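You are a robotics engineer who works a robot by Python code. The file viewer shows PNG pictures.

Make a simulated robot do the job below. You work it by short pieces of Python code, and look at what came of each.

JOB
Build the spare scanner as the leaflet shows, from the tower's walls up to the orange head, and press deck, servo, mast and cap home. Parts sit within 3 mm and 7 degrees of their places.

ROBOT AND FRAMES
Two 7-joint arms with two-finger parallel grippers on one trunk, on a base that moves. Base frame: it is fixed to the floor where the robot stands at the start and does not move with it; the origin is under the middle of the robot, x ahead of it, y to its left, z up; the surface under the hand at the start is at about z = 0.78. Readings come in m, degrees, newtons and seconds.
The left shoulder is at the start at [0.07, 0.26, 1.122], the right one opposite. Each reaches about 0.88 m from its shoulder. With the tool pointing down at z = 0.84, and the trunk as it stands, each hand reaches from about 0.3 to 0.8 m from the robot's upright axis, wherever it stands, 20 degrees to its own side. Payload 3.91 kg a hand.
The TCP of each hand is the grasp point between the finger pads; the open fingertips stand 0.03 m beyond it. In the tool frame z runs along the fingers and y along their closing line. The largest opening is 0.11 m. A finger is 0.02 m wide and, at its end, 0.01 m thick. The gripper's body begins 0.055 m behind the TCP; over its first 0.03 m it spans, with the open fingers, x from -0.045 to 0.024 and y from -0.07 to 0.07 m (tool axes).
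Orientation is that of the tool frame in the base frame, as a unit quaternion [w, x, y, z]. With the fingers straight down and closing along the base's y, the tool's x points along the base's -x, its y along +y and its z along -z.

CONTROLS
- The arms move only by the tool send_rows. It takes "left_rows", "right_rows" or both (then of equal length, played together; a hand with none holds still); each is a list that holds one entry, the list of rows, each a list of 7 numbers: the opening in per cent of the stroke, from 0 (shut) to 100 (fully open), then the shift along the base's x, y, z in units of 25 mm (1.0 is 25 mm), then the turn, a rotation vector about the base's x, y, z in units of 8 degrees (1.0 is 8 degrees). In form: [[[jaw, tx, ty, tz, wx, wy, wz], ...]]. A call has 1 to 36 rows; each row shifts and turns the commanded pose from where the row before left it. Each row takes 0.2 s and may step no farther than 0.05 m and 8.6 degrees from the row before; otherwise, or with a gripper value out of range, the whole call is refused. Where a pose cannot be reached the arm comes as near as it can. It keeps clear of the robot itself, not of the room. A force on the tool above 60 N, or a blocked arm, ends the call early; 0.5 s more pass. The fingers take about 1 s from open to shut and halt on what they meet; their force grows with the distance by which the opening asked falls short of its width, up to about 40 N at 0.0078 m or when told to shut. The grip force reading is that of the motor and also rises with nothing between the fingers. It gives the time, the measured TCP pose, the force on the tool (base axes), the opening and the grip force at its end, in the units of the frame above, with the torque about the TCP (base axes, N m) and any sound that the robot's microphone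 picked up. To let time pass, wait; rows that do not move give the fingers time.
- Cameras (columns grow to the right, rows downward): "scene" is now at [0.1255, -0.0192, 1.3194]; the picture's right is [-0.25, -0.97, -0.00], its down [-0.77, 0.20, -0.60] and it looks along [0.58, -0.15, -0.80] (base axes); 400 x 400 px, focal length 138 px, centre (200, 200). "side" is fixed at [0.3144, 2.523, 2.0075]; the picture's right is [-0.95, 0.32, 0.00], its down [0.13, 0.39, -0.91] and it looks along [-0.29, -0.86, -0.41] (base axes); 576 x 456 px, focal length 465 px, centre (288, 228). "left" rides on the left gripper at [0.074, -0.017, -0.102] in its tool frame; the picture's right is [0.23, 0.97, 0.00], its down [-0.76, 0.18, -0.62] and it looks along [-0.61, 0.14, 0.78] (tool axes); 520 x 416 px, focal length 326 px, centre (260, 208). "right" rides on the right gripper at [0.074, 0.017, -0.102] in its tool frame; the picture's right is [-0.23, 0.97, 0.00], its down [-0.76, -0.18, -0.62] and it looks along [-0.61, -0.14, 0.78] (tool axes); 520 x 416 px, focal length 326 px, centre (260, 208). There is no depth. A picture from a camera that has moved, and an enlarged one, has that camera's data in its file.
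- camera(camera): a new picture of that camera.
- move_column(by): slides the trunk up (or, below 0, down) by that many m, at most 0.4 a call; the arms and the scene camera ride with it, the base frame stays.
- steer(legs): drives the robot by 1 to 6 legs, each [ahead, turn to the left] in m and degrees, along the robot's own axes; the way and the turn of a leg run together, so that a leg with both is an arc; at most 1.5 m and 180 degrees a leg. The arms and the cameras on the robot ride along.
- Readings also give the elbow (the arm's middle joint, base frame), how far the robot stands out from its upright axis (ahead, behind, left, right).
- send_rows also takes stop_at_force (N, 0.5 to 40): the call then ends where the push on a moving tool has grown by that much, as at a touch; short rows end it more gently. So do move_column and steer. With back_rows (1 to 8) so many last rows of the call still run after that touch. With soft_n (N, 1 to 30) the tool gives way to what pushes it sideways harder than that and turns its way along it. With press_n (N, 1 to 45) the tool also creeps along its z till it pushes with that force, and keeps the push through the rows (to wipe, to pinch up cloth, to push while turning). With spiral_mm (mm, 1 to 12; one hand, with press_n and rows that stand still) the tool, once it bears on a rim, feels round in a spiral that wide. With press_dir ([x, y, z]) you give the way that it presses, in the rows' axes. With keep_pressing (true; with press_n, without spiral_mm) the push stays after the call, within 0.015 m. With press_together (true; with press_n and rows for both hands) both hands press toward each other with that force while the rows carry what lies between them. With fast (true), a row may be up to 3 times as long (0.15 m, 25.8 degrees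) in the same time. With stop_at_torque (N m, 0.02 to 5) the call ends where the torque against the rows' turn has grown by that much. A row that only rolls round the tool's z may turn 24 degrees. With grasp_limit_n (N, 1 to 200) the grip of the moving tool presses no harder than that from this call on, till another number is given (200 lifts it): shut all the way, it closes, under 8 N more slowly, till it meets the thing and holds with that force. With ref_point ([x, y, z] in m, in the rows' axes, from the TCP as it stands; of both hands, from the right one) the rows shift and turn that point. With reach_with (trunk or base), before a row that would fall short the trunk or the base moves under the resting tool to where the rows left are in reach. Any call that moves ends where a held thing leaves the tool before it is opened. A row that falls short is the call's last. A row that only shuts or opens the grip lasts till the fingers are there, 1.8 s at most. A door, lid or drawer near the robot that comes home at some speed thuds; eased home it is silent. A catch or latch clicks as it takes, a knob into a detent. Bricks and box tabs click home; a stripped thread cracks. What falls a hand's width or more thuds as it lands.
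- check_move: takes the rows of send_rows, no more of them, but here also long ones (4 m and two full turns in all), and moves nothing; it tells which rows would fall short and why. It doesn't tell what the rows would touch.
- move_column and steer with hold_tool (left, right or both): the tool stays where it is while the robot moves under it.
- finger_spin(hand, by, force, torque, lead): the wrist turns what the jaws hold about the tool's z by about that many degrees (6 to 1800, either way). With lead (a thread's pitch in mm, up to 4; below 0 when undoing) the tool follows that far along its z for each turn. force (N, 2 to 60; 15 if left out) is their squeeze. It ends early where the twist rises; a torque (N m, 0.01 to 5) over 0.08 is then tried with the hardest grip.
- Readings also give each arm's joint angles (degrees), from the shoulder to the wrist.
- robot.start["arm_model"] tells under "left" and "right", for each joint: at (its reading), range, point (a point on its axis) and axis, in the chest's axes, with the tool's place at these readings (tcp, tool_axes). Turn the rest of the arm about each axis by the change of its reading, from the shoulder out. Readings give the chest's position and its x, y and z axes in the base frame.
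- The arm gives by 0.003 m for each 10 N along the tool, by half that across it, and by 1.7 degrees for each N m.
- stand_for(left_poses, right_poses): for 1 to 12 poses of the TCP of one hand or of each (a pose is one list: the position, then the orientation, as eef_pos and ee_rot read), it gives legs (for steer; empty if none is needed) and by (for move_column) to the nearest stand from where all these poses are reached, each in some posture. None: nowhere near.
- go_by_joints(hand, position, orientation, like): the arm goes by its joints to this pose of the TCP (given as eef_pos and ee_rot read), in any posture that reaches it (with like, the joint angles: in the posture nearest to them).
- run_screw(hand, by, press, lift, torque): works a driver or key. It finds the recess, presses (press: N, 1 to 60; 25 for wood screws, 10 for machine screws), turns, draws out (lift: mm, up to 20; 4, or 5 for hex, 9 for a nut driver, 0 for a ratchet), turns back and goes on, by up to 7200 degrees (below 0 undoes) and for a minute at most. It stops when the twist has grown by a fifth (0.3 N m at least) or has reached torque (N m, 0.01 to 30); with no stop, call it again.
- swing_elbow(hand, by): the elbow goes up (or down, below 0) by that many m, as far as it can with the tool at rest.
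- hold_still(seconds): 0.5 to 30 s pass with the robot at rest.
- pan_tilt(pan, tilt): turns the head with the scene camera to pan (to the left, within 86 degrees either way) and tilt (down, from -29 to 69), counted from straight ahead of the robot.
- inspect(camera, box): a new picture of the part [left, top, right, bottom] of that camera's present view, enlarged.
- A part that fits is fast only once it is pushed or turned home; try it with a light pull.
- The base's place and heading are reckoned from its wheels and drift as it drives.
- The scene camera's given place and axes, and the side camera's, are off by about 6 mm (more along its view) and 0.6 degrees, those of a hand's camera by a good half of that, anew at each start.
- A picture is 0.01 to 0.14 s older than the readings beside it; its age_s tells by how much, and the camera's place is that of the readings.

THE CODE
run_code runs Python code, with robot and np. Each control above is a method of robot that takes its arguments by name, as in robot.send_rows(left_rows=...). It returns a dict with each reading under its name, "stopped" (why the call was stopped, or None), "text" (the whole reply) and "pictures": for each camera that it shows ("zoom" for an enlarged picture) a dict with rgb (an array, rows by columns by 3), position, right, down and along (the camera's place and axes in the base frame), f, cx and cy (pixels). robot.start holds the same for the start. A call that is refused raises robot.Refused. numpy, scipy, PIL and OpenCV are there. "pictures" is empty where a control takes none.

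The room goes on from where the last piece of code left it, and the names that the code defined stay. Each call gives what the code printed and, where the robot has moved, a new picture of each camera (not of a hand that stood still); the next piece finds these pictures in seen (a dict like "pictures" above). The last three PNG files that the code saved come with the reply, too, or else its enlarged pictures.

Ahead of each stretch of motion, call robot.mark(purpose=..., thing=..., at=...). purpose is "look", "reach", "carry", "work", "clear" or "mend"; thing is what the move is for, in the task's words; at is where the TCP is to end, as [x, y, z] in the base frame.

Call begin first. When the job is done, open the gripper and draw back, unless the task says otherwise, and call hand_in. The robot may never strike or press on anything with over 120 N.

Request:
begin()

```text
The code runs in /workdir/runs/start0.
t: 0.0
left_eef_pos: [0.3784, 0.0787, 1.0916]
left_ee_rot: [-0.001, -0.001, 1.0, 0.0]
left_contact_force: [0.1, -0.4, 0.7]
left_ft_torque: [-0.01, 0.04, 0.0]
left_finger_gap: 0.1101
left_finger_force: 0.0
left_joint angles: [126.6, 14.7, -85.4, 119.6, -82.9, 37.4, -161.1]
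left_elbow: [0.3683, 0.3237, 1.3427]
right_eef_pos: [0.4552, -0.3175, 1.062]
right_ee_rot: [0.0, 0.001, 1.0, 0.0]
right_contact_force: [-0.4, 0.7, 0.5]
right_ft_torque: [0.01, 0.03, -0.02]
right_finger_gap: 0.1102
right_finger_force: 0.0
right_joint angles: [135.3, 42.8, -115.3, 114.6, -83.6, 32.1, 156.3]
right_elbow: [0.2877, -0.4964, 1.322]
trunk travel left (down, up): [-0.632, 0.308]
robot x, y, heading: [-0.0006, 0.0001, 0.2]
stands out: [0.507, 0.284, 0.39, 0.573]
chest position: [0.0008, 0.0003, 1.1222]
chest axes: [[1.0, 0.0, -0.0002], [0.0, 1.0, 0.0001], [0.0002, -0.0001, 1.0]]
head pan, tilt: [-14.2, 53.0]
at 0 s; pictures: scene, right, left, side
```

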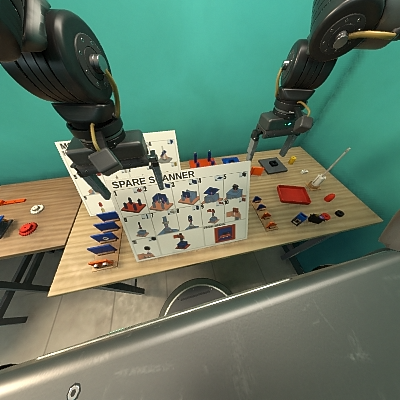

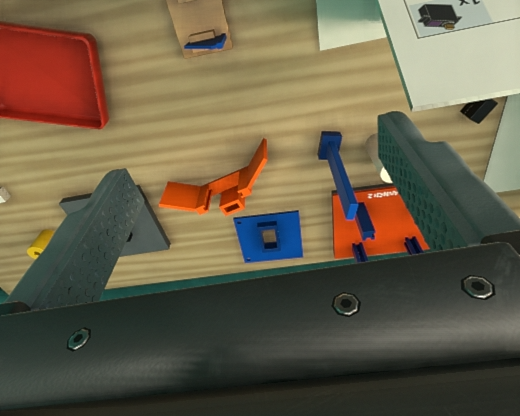

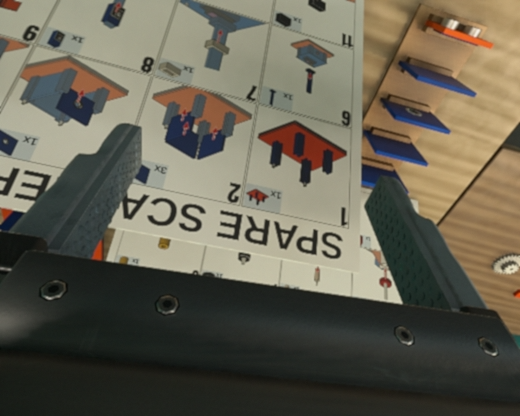

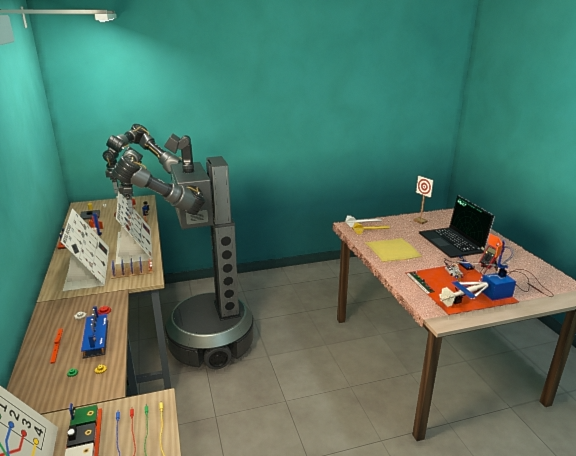

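```python
from PIL import Image
import os
def sv(p,name,scale=1):
    im=Image.fromarray(np.asarray(p['rgb']).astype(np.uint8))
    if scale!=1: im=im.resize((int(im.width*scale),int(im.height*scale)),Image.LANCZOS)
    im.save(name)
print(robot.start.keys())
r=robot.inspect(camera='scene',box=[105,160,255,265])
print(r['text'])
z=r['pictures']['zoom']; print({k:v for k,v in z.items() if k!='rgb'}, z['rgb'].shape)
sv(z,'a.png')
r=robot.inspect(camera='scene',box=[180,135,360,240]);sv(r['pictures']['zoom'],'b.png')
r=robot.inspect(camera='scene',box=[60,190,150,280]);sv(r['pictures']['zoom'],'c.png')
```

```text
dict_keys(['stopped', 'text', 't', 'left_eef_pos', 'left_ee_rot', 'left_contact_force', 'left_ft_torque', 'left_finger_gap', 'left_finger_force', 'left_joint angles', 'left_elbow', 'right_eef_pos', 'right_ee_rot', 'right_contact_force', 'right_ft_torque', 'right_finger_gap', 'right_finger_force', 'right_joint angles', 'right_elbow', 'trunk travel left (down, up)', 'robot x, y, heading', 'stands out', 'chest position', 'chest axes', 'head pan, tilt', 'pictures', 'arm_model'])
2.67 times; it has an f, cx and cy of its own
{'position': array([ 0.1255, -0.0192,  1.3194]), 'right': array([-2.454e-01, -9.694e-01, -1.000e-04]), 'down': array([-0.7741,  0.1961, -0.6019]), 'along': array([ 0.5835, -0.1477, -0.7986]), 'f': 369.3, 'cx': 253.3, 'cy': 166.7, 'age_s': 0.025} (400, 400, 3)
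at 0 s; pictures: a.png, b.png, c.png
```

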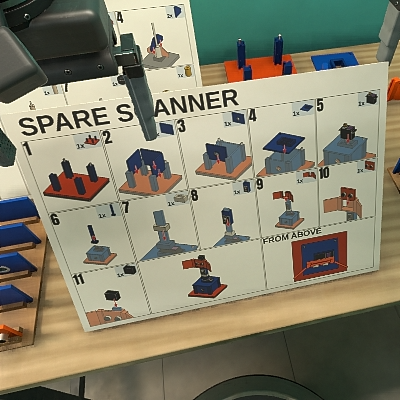

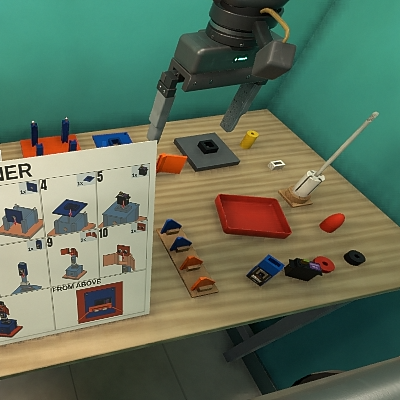

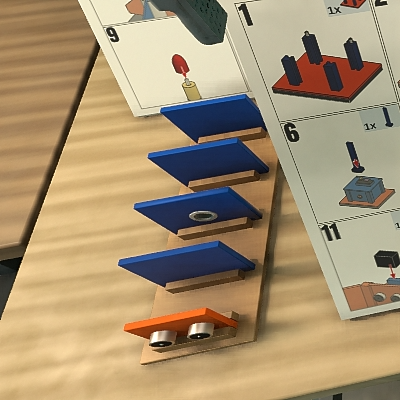

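```python
def zoom(cam,box):
    return robot.inspect(camera=cam,box=box)['pictures']['zoom']
def mosaic(cam,x0,y0,x1,y1,step=66):
    # tile at 6x, with true zoom
    tiles=[]
    rows=[]
    for y in range(y0,y1,step):
        row=[]
        for x in range(x0,x1,step):
            z=zoom(cam,[x,y,x+step,y+step])
            row.append(z['rgb'])
        rows.append(np.hstack(row))
    return np.vstack(rows)
m=mosaic('scene',108,163,108+150,163+100,50)
Image.fromarray(m).resize((1800,1200),Image.LANCZOS).save('a.png')
print(m.shape)
```

```text
(800, 1200, 3)
at 0 s; pictures: a.png
```

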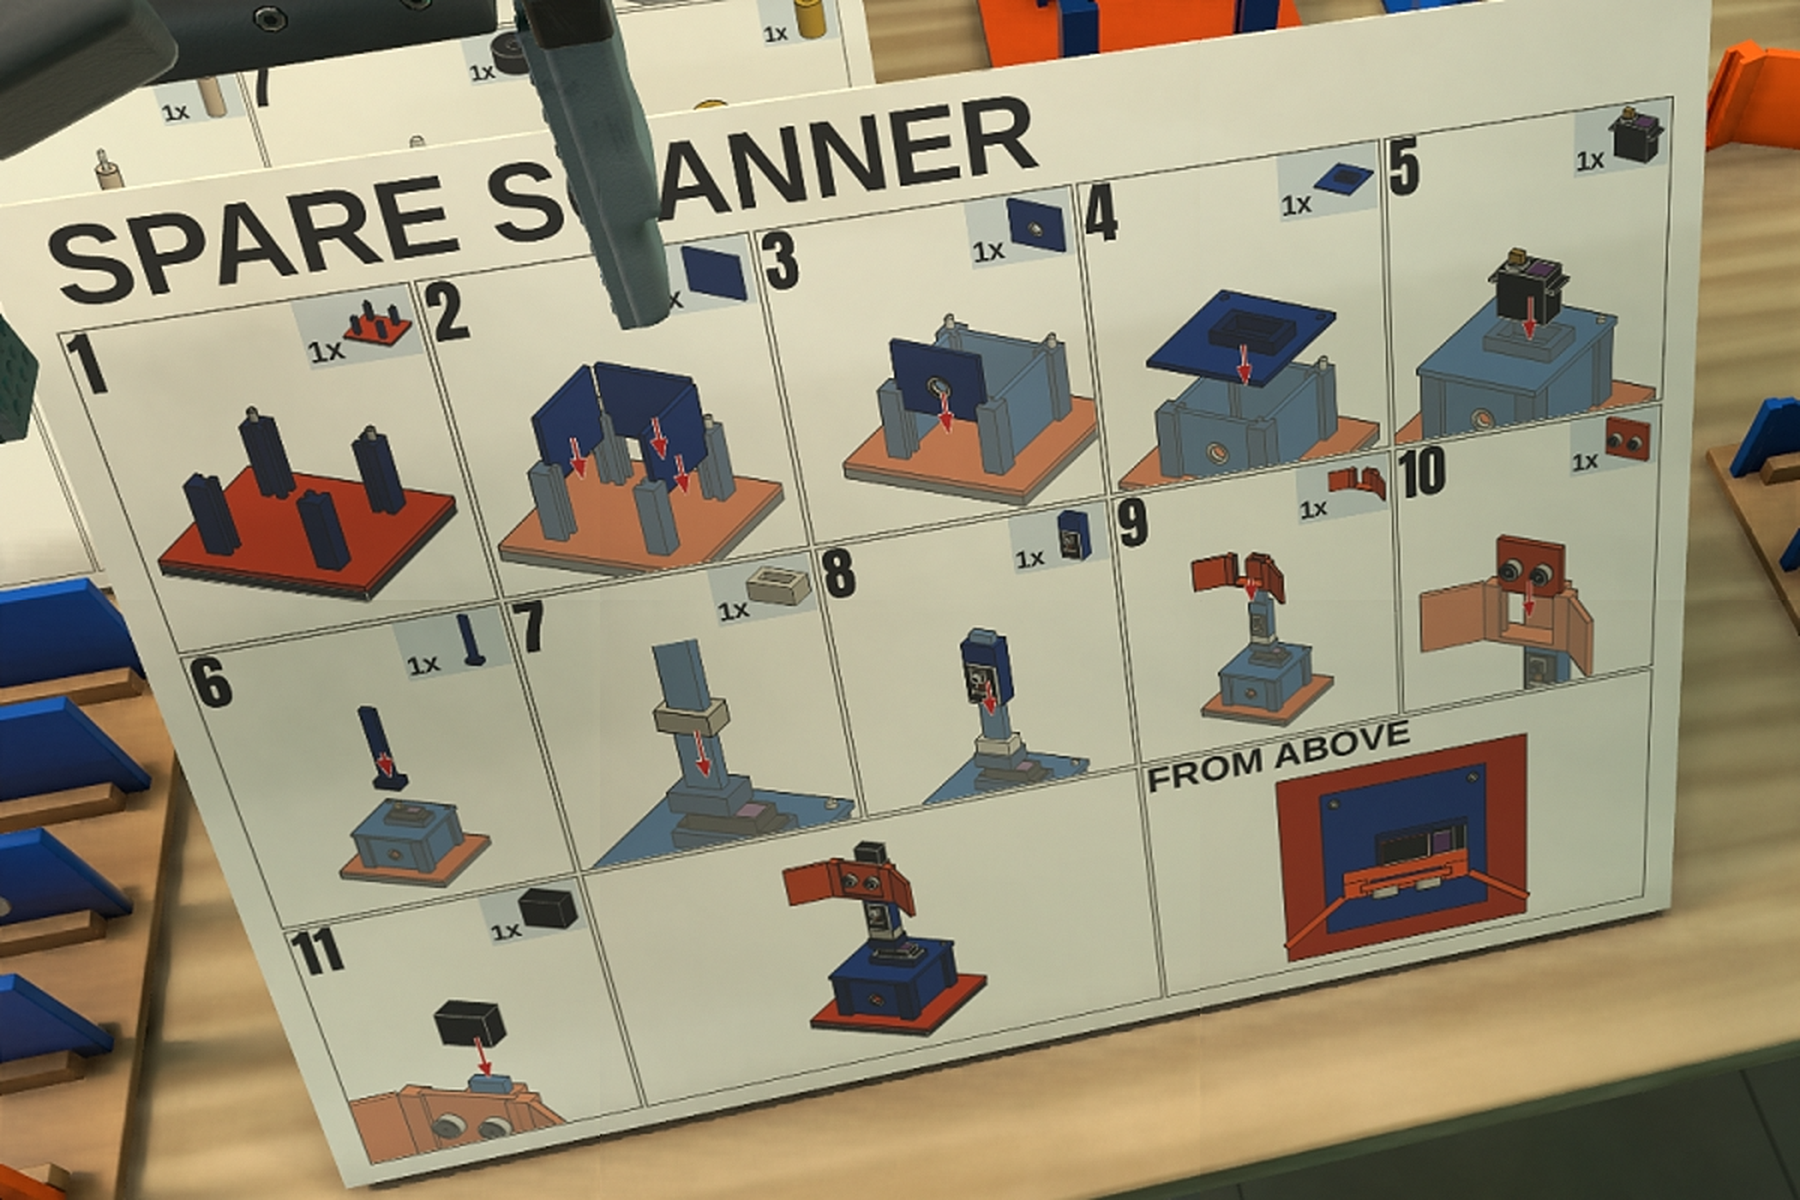

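```python
m=mosaic('scene',180,135,180+180,135+120,60)
Image.fromarray(m).resize((1800,1200),Image.LANCZOS).save('a.png')
def mosaic2(cam,x0,y0,nx,ny,w,h):
    rows=[]
    for j in range(ny):
        rows.append(np.hstack([zoom(cam,[x0+i*w,y0+j*h,x0+(i+1)*w,y0+(j+1)*h])['rgb'] for i in range(nx)]))
    return np.vstack(rows)
m=mosaic2('right',0,0,4,3,130,104); print(m.shape); Image.fromarray(m).save('b.png')
m=mosaic2('left',0,0,4,3,130,104); print(m.shape); Image.fromarray(m).save('c.png')
```

```text
(1248, 2080, 3)
(1248, 2080, 3)
at 0 s; pictures: a.png
```

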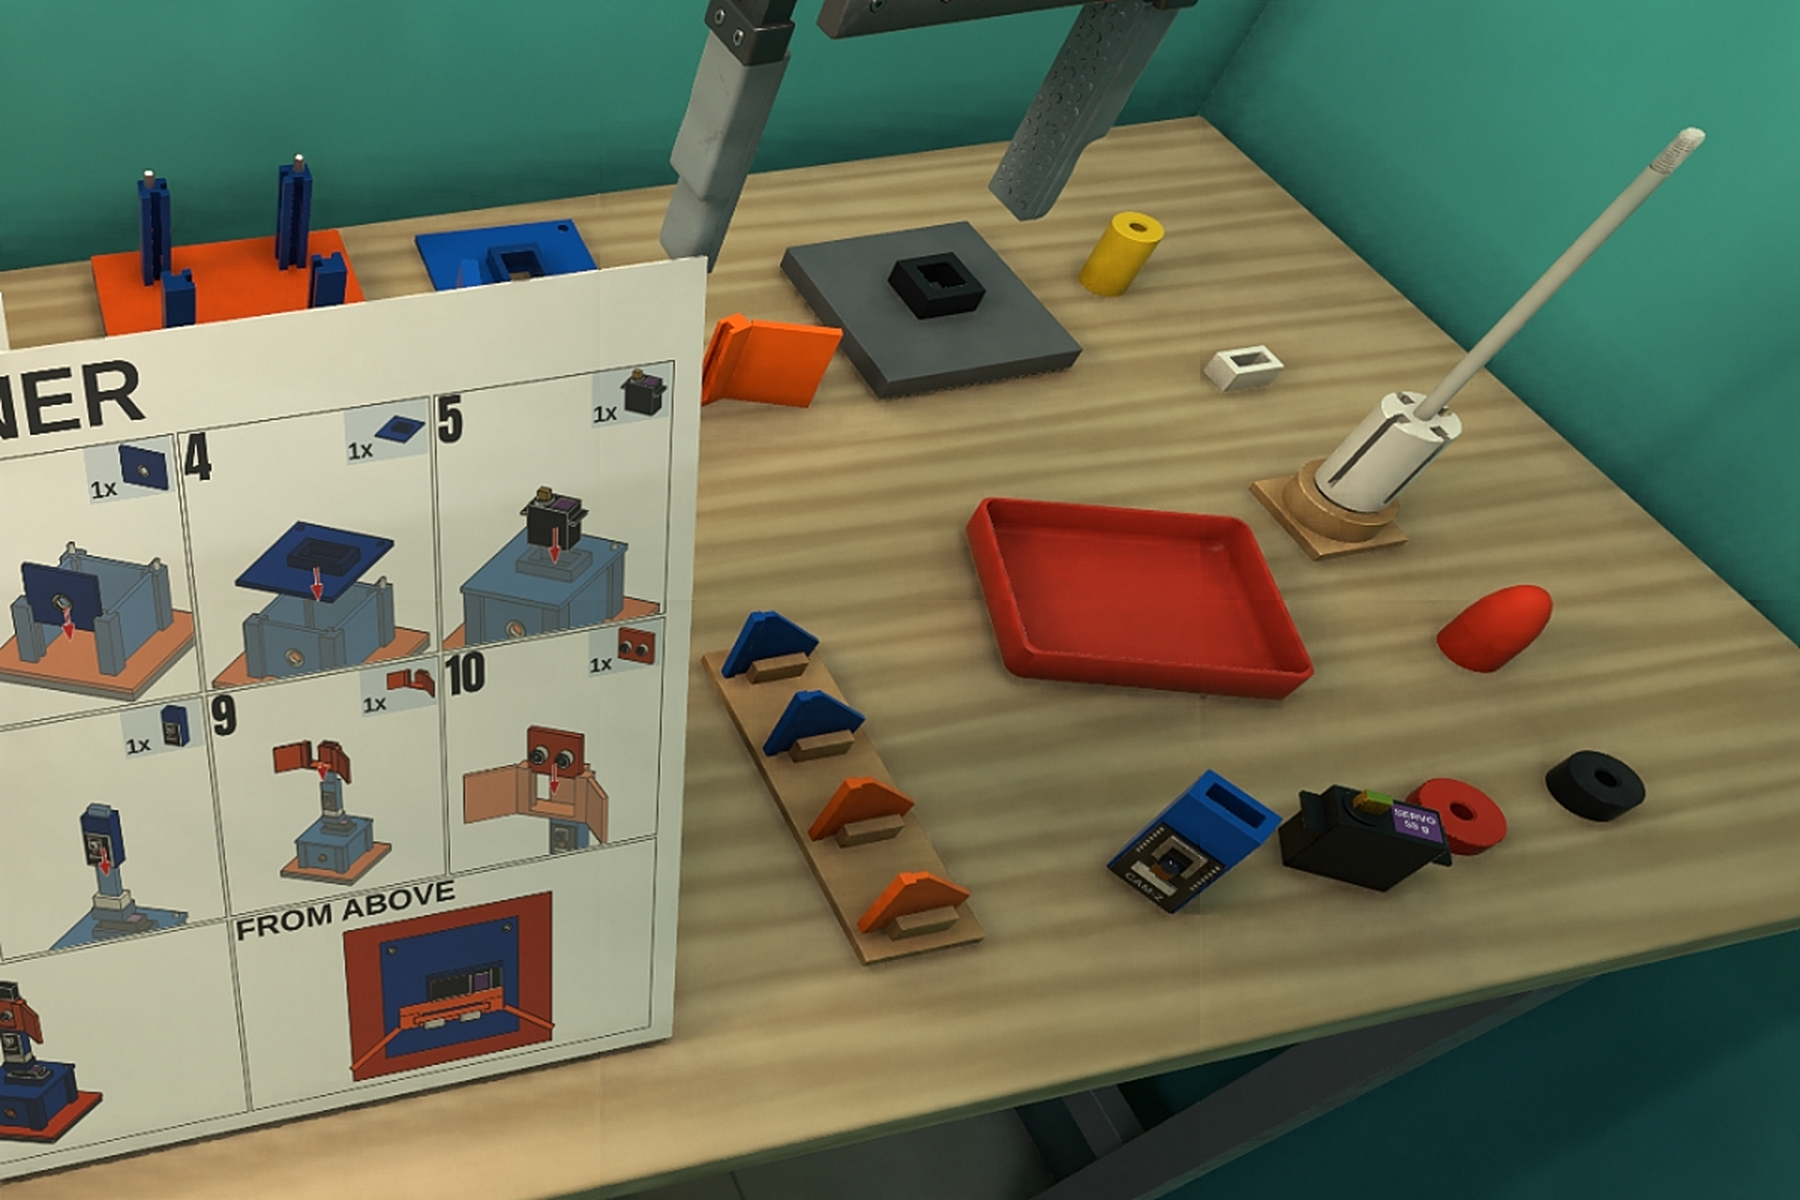

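View /workdir/runs/start0/b.png

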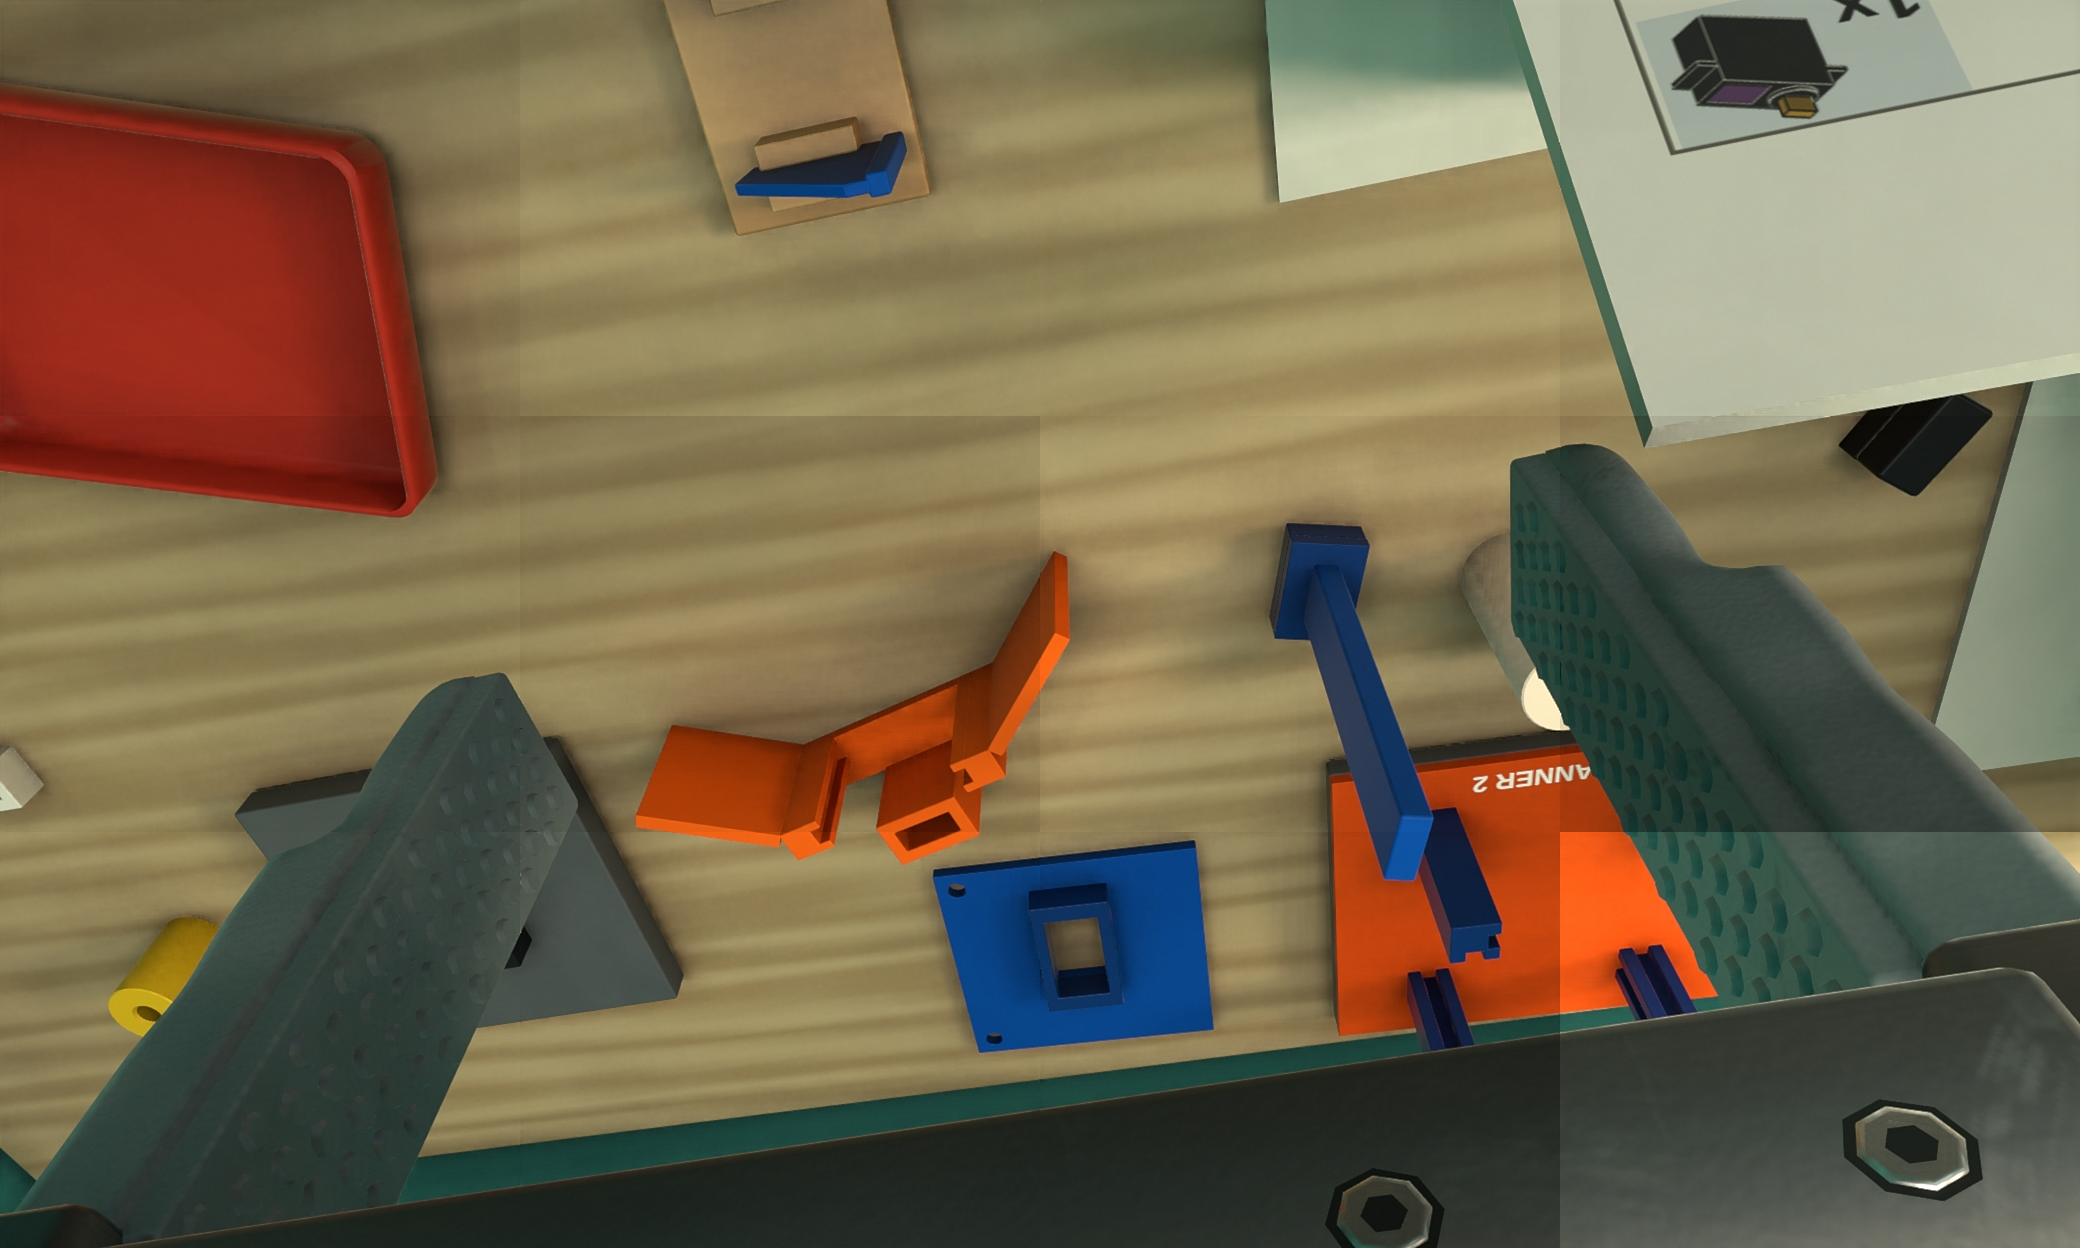

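View /workdir/runs/start0/c.png

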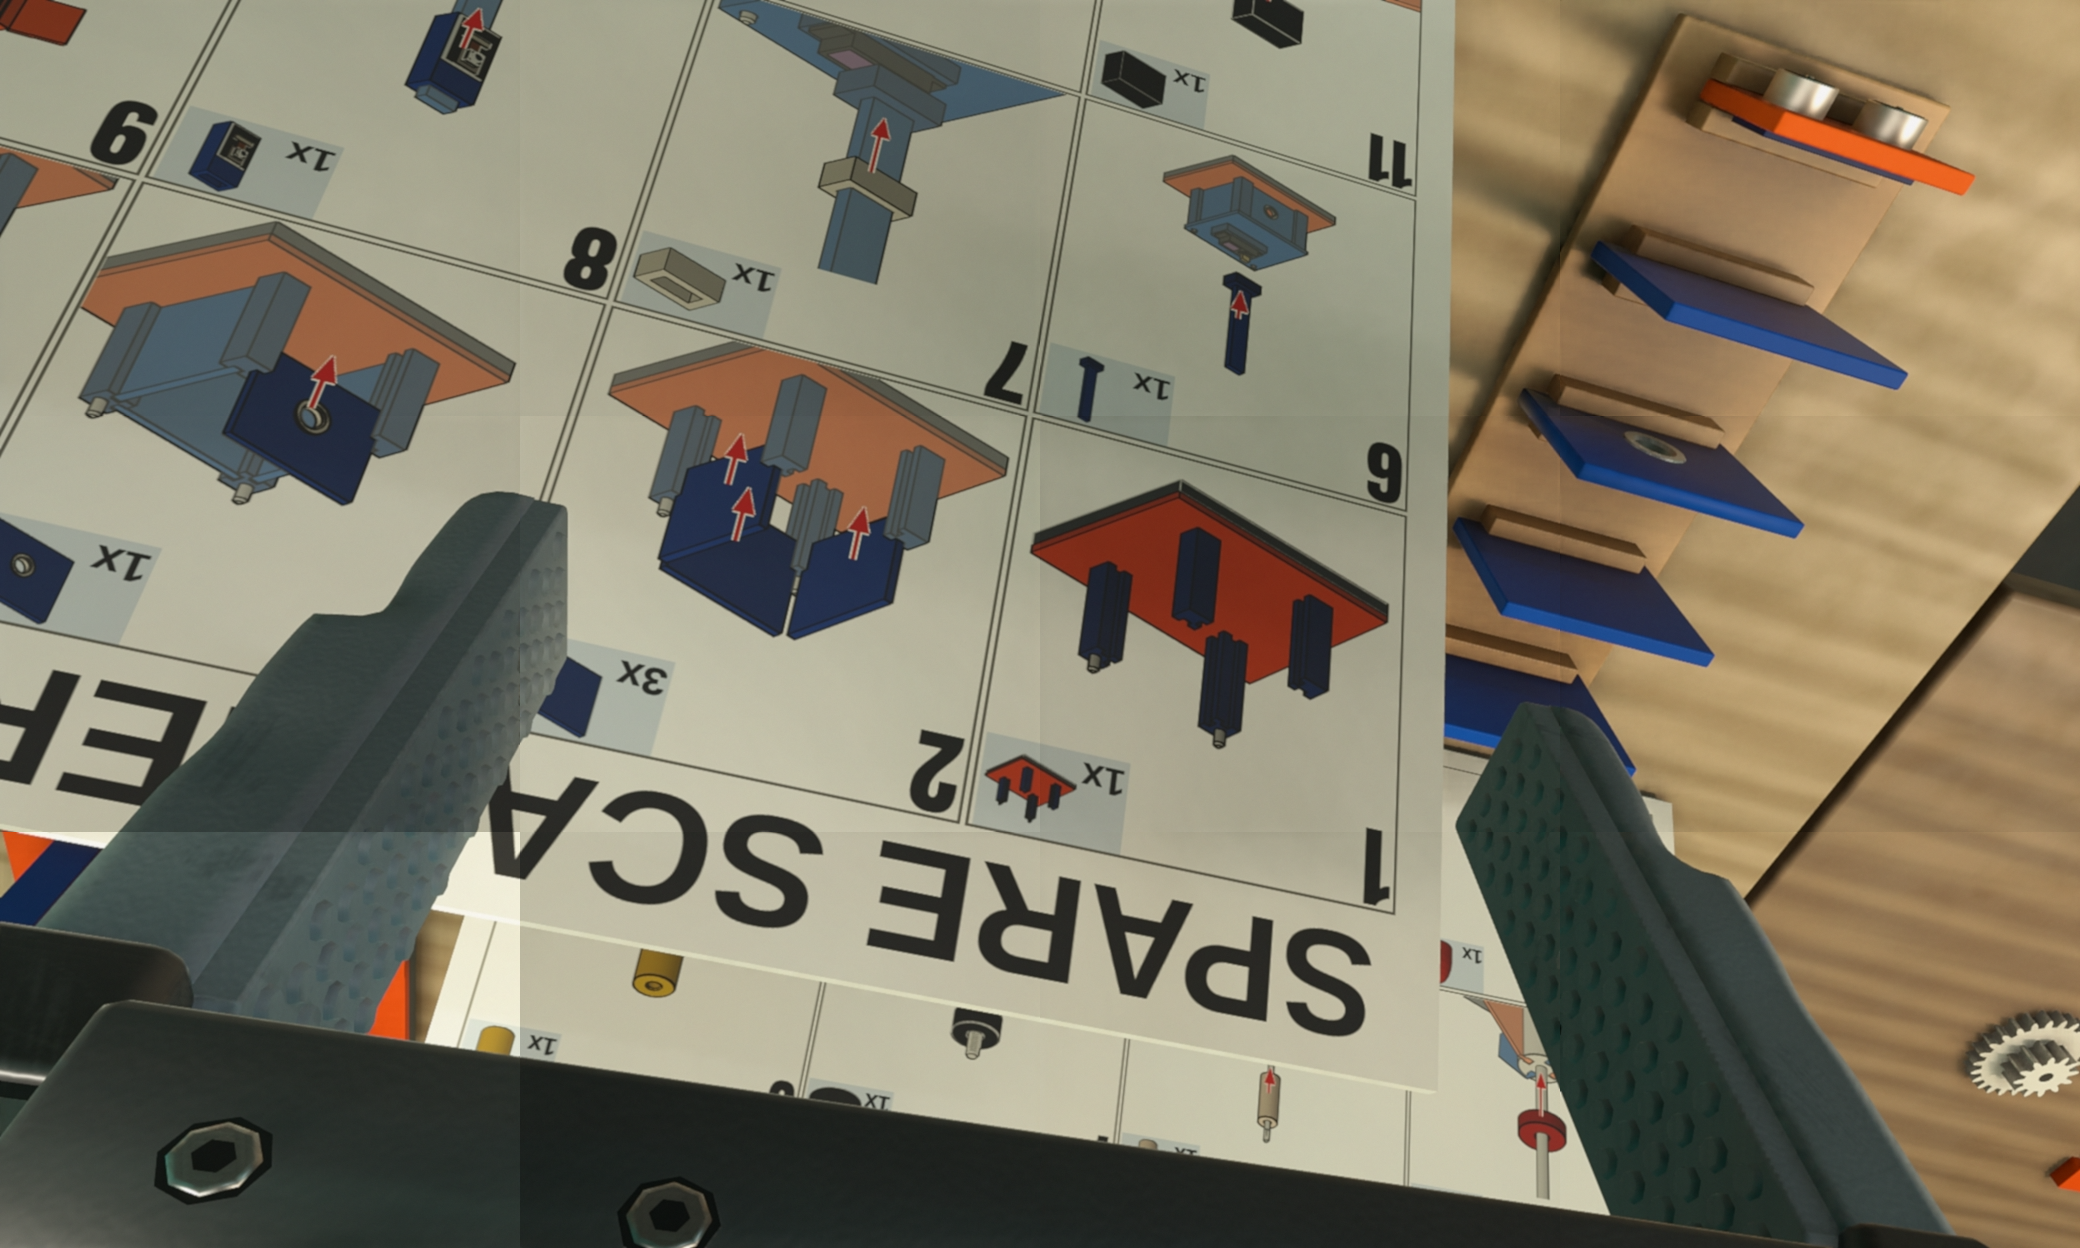

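```python
from scipy.spatial.transform import Rotation as Rot
import cv2
def big(cam,x0,y0,nx,ny,k):
    """mosaic at k-times zoom, returns camera dict"""
    W,H={'scene':(400,400),'side':(576,456),'left':(520,416),'right':(520,416)}[cam]
    w,h=W/k,H/k
    rows=[];first=None
    for j in range(ny):
        row=[]
        for i in range(nx):
            z=zoom(cam,[x0+i*w,y0+j*h,x0+(i+1)*w,y0+(j+1)*h])
            if first is None: first=dict(z)
            row.append(z['rgb'])
        rows.append(np.hstack(row))
    first['rgb']=np.vstack(rows)
    return first
def ray(p,u,v):
    d=np.array(p['along'])+(u-p['cx'])/p['f']*np.array(p['right'])+(v-p['cy'])/p['f']*np.array(p['down'])
    return np.array(p['position']),d/np.linalg.norm(d)
def onz(p,u,v,z):
    o,d=ray(p,u,v); return o+d*(z-o[2])/d[2]
def proj(p,X):
    X=np.asarray(X,float)-np.array(p['position'])
    a=X@np.array(p['along'])
    return np.stack([p['cx']+p['f']*(X@np.array(p['right']))/a,p['cy']+p['f']*(X@np.array(p['down']))/a],-1)
def tri(obs):
    A=np.zeros((3,3));b=np.zeros(3);rs=[]
    for p,u,v in obs:
        o,d=ray(p,u,v);M=np.eye(3)-np.outer(d,d);A+=M;b+=M@o;rs.append((o,M))
    X=np.linalg.solve(A,b)
    return X,[round(float(np.linalg.norm(M@(X-o))),4) for o,M in rs]
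np.set_printoptions(precision=4,suppress=True)
S0=big('side',30,160,2,2,6); sv(S0,'a.png',1.5); print({k:v for k,v in S0.items() if k!='rgb'})
print(robot.start['arm_model'])
```

```text
{'position': array([0.3144, 2.523 , 2.0075]), 'right': array([-0.9478,  0.319 ,  0.    ]), 'down': array([ 0.1322,  0.3928, -0.9101]), 'along': array([-0.2903, -0.8625, -0.4144]), 'f': 2788.3, 'cx': 1548.0, 'cy': 408.0, 'age_s': 0.052}
{'left': {'at': [126.57, 14.69, -85.37, 119.64, -82.94, 37.39, -161.12], 'range': [[-66.0, 170.0], [-23.0, 147.0], [-147.0, 147.0], [2.0, 144.0], [-84.0, 84.0], [-115.0, 115.0], [-172.0, 172.0]], 'point': [[0.0698, 0.1879, 0.0001], [0.0698, 0.2603, 0.0001], [0.158, 0.2891, 0.0655], [0.3686, 0.3264, 0.2249], [0.334, 0.0948, 0.221], [0.3786, 0.0796, 0.1594], [0.3786, 0.0796, 0.1044]], 'axis': [[0.0, -1.0, 0.0001], [-0.5959, 0.0001, 0.803], [-0.7768, -0.2537, -0.5764], [0.6104, -0.0781, -0.7882], [-0.7518, 0.2564, -0.6076], [0.3227, 0.9465, 0.0001], [-0.0005, 0.0, 1.0]], 'slides': [False, False, False, False, False, False, False], 'tcp': [0.3786, 0.0796, -0.0306], 'tool_axes': [[-1.0, -0.0009, -0.0005], [-0.0009, 1.0, 0.0], [0.0005, 0.0, -1.0]]}, 'right': {'at': [135.3, 42.77, -115.33, 114.61, -83.65, 32.05, 156.28], 'range': [[-66.0, 170.0], [-23.0, 147.0], [-147.0, 147.0], [2.0, 144.0], [-84.0, 84.0], [-115.0, 115.0], [-172.0, 172.0]], 'point': [[0.0698, -0.1877, 0.0001], [0.0698, -0.26, 0.0001], [0.1284, -0.3371, 0.0594], [0.288, -0.4964, 0.2018], [0.4174, -0.3013, 0.1964], [0.4551, -0.3179, 0.1307], [0.4551, -0.318, 0.0757]], 'axis': [[0.0, -1.0, 0.0001], [0.7109, -0.0001, -0.7033], [0.5163, -0.679, 0.5219], [-0.4383, 0.3141, 0.8422], [0.7758, -0.341, 0.5309], [0.4026, 0.9154, -0.0005], [0.0001, -0.0006, -1.0]], 'slides': [False, False, False, False, False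, False, False], 'tcp': [0.4551, -0.318, -0.0593], 'tool_axes': [[-1.0, 0.0004, -0.0001], [0.0004, 1.0, -0.0006], [0.0001, -0.0006, -1.0]]}}
at 0 s; pictures: a.png
```

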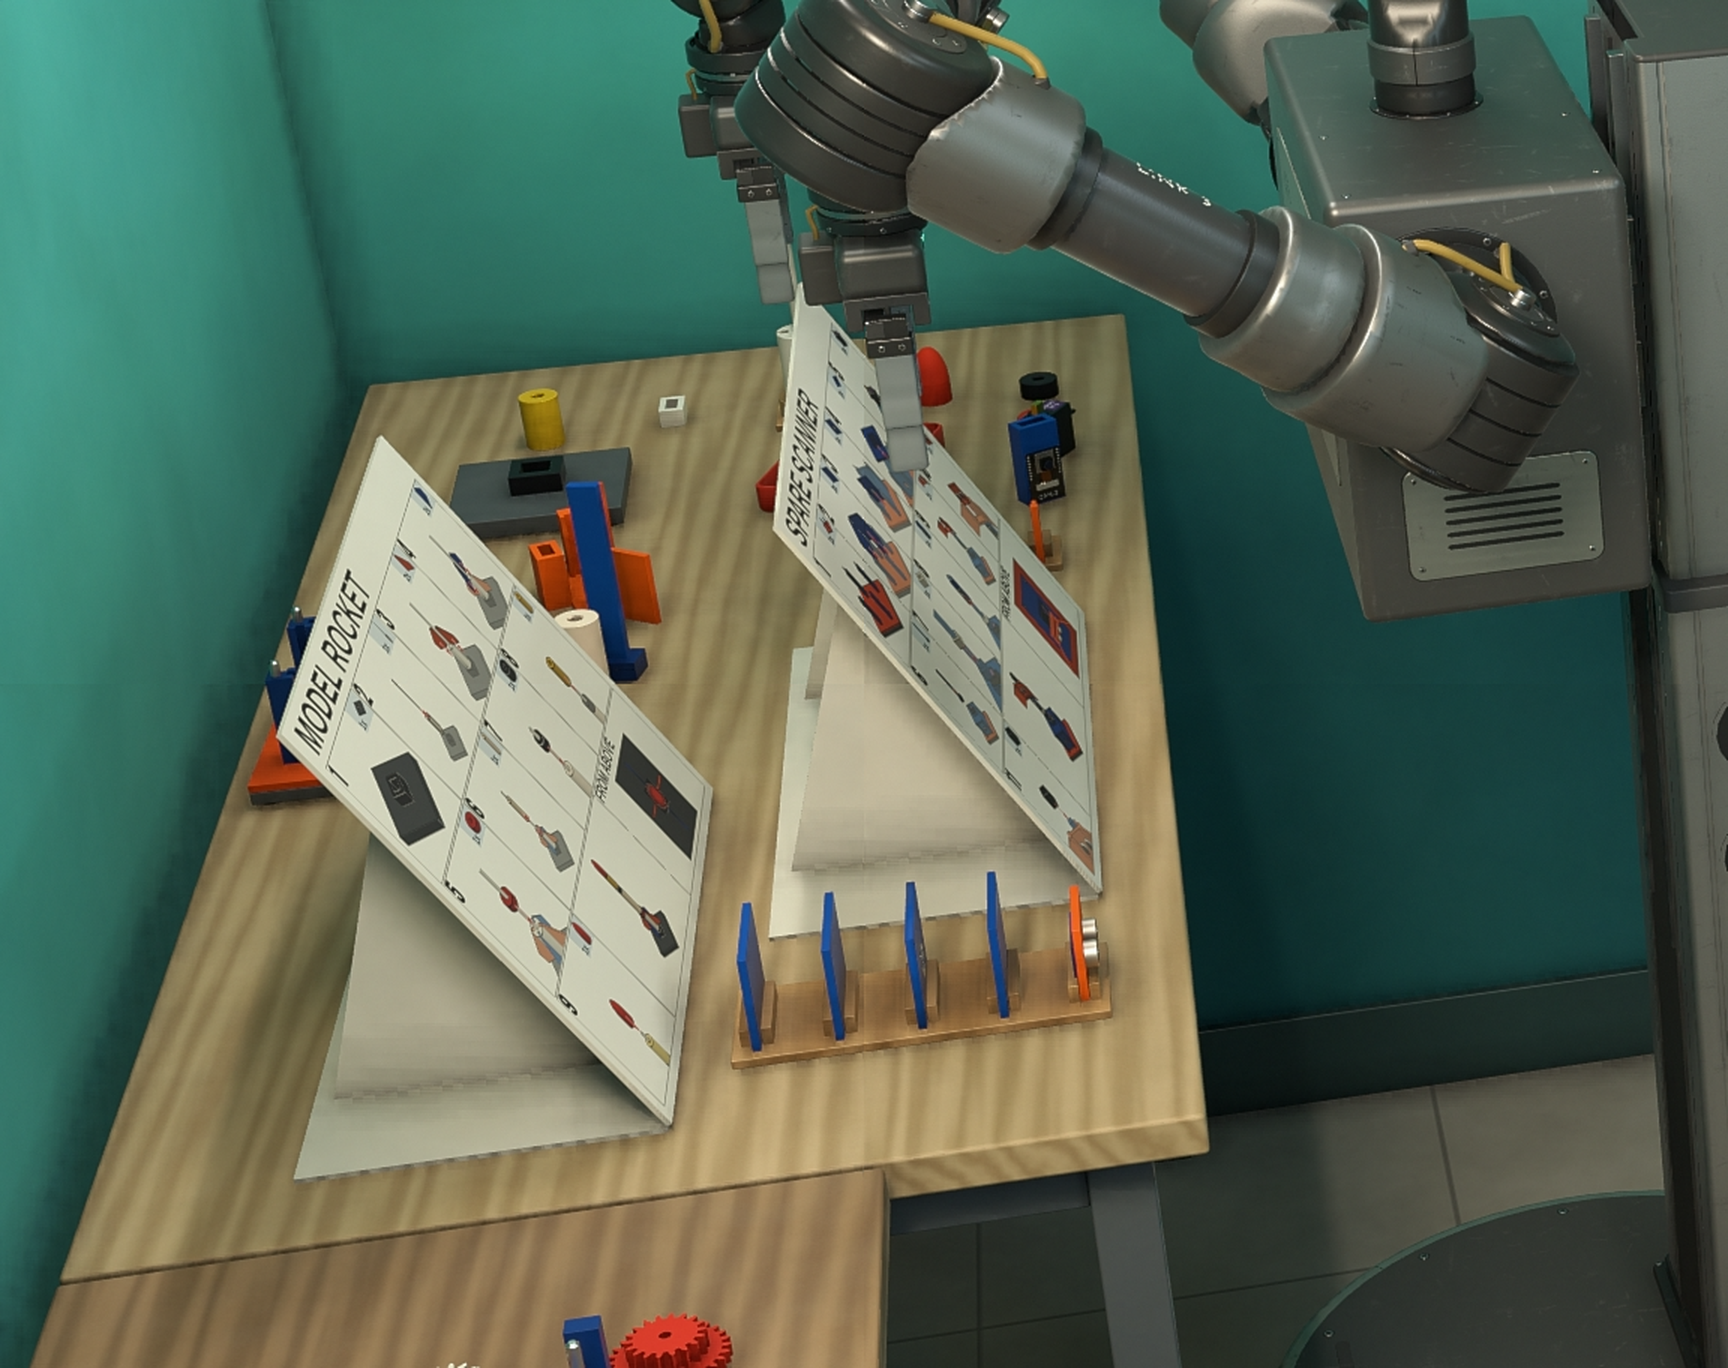

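```python
def sc(p,s):
    q=dict(p);q['f']=p['f']*s;q['cx']=p['cx']*s;q['cy']=p['cy']*s;return q
def sub(p,x0,y0,k):
    q=dict(p);q['f']=p['f']*k;q['cx']=(p['cx']-x0)*k;q['cy']=(p['cy']-y0)*k;return q
P0=robot.start['pictures']
for k,p in P0.items(): print(k,{a:b for a,b in p.items() if a!='rgb'})
Sd=sc(S0,1.5)
ScA=sub(P0['scene'],108,163,12)
ScB=sub(P0['scene'],180,135,10)
R4=sub(P0['right'],0,0,4);L4=sub(P0['left'],0,0,4)
print('leaf top right',tri([(Sd,800,285),(ScB,706,258),(R4,1645,447)]))
print('leaf top left',tri([(Sd,775,530),(L4,1437,1090)]))
print('leaf bot left',tri([(Sd,1100,890),(ScA,345,1187)]))
print('leaf bot right',tri([(Sd,1083,610),(ScA,1670,910)]))
print('mast top',tri([(Sd,584,484),(ScB,467,263),(R4,1408,848)]))
print('pin R',tri([(Sd,297,608),(ScB,299,158)]))
print('pin L',tri([(Sd,274,662),(ScB,149,174)]))
print('spacer top',tri([(Sd,672,402),(ScB,1250,358)]))
print('cam sleeve top',tri([(Sd,1033,420),(ScB,1235,805)]))
print('head socket top',tri([(Sd,546,548),(R4,928,828)]))
print('yellow top',tri([(Sd,538,396),(ScB,1139,226),(R4,148,1013)]))
print('table corner',tri([(Sd,371,385),(ScB,1200,117)]))
print('deck hole',tri([(ScB,564,227),(R4,994,1038)]))
for n,(u,v) in dict(rk_bl=(670,1127),rk_br=(712,787),rk_foot=(297,1178),tblfl=(1207,1118),tblbl=(62,1280),ft1=(771,937),ft2=(793,648)).items(): print(n,onz(Sd,u,v,0.78))
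for n,(u,v) in dict(rk_tl=(277,735),rk_tr=(381,437)).items(): print(n,onz(Sd,u,v,0.99))
print('cap',onz(R4,1920,440,0.795))
print('cyl',onz(R4,1500,580,0.78))
print('wall tops',[tri([(Sd,*a),(L4,*b)]) for a,b in [((1083,935),(1970,185)),((1002,940),(1903,380)),((921,950),(1800,530)),((837,960),(1710,658))]])
```

```text
scene {'position': array([ 0.1255, -0.0192,  1.3194]), 'right': array([-0.2454, -0.9694, -0.0001]), 'down': array([-0.7741,  0.1961, -0.6019]), 'along': array([ 0.5835, -0.1477, -0.7986]), 'f': 138.5, 'cx': 200.0, 'cy': 200.0, 'age_s': 0.025}
right {'position': array([ 0.3813, -0.3013,  1.1632]), 'right': array([ 0.2289,  0.9735, -0.0007]), 'down': array([ 0.7626, -0.1787,  0.6217]), 'along': array([ 0.605 , -0.1428, -0.7833]), 'f': 326.0, 'cx': 260.0, 'cy': 208.0, 'age_s': 0.05}
left {'position': array([0.3048, 0.0613, 1.1934]), 'right': array([-0.2285,  0.9735, -0.0002]), 'down': array([0.761 , 0.1787, 0.6237]), 'along': array([ 0.6073,  0.1424, -0.7816]), 'f': 326.0, 'cx': 260.0, 'cy': 208.0, 'age_s': 0.025}
side {'position': array([0.3144, 2.523 , 2.0075]), 'right': array([-0.9478,  0.319 ,  0.    ]), 'down': array([ 0.1322,  0.3928, -0.9101]), 'along': array([-0.2903, -0.8625, -0.4144]), 'f': 464.7, 'cx': 288.0, 'cy': 228.0, 'age_s': 0.052}
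leaf top right (array([ 0.4345, -0.2605,  1.0552]), [0.0058, 0.0066, 0.0011])
leaf top left (array([0.4505, 0.1599, 1.0574]), [0.0025, 0.0025])
leaf bot left (array([0.299 , 0.166 , 0.8021]), [0.004, 0.004])
leaf bot right (array([ 0.2811, -0.2445,  0.8082]), [0.006, 0.006])
mast top (array([ 0.587 , -0.261 ,  0.9341]), [0.0052, 0.0033, 0.0042])
pin R (array([ 0.7691, -0.2391,  0.879 ]), [0.0061, 0.0061])
pin L (array([ 0.775 , -0.1558,  0.8786]), [0.0058, 0.0058])
spacer top (array([ 0.5586, -0.728 ,  0.8116]), [0.0077, 0.0077])
cam sleeve top (array([ 0.2962, -0.4695,  0.8649]), [0.0061, 0.0061])
head socket top (array([ 0.63  , -0.3968,  0.8386]), [0.0062, 0.0062])
yellow top (array([ 0.6484, -0.7042,  0.8348]), [0.0102, 0.0051, 0.0066])
table corner (array([ 0.7895, -0.8878,  0.7941]), [0.0079, 0.0079])
deck hole (array([ 0.7638, -0.4104,  0.799 ]), [0.0008, 0.0008])
rk_bl [0.5484 0.331  0.78  ]
rk_br [ 0.5316 -0.1054  0.78  ]
rk_foot [0.7402 0.3222 0.78  ]
tblfl [0.2638 0.4167 0.78  ]
tblbl [0.8472 0.3912 0.78  ]
ft1 [0.4952 0.1185 0.78  ]
ft2 [ 0.4811 -0.3136  0.78  ]
rk_tl [0.7227 0.2006 0.99  ]
rk_tr [ 0.7038 -0.2538  0.99  ]
cap [ 0.5824 -0.0859  0.795 ]
cyl [ 0.6096 -0.2016  0.78  ]
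wall tops [(array([0.3211, 0.3   , 0.8451]), [0.005, 0.005]), (array([0.365 , 0.3075, 0.8541]), [0.0051, 0.0051]), (array([0.4086, 0.3053, 0.8548]), [0.0049, 0.0049]), (array([0.4526, 0.3028, 0.8551]), [0.0038, 0.0038])]
at 0 s; pictures: none, as the robot has not moved
```

```python
A1=big('scene',40,115,3,2,6); sv(A1,'a.png',1.5)
A2=big('side',110,240,2,2,6); sv(A2,'b.png',1.2)
A3=big('scene',60,220,2,1,3); sv(A3,'c.png',1.5)
```

```text
at 0 s; pictures: a.png, b.png, c.png
```

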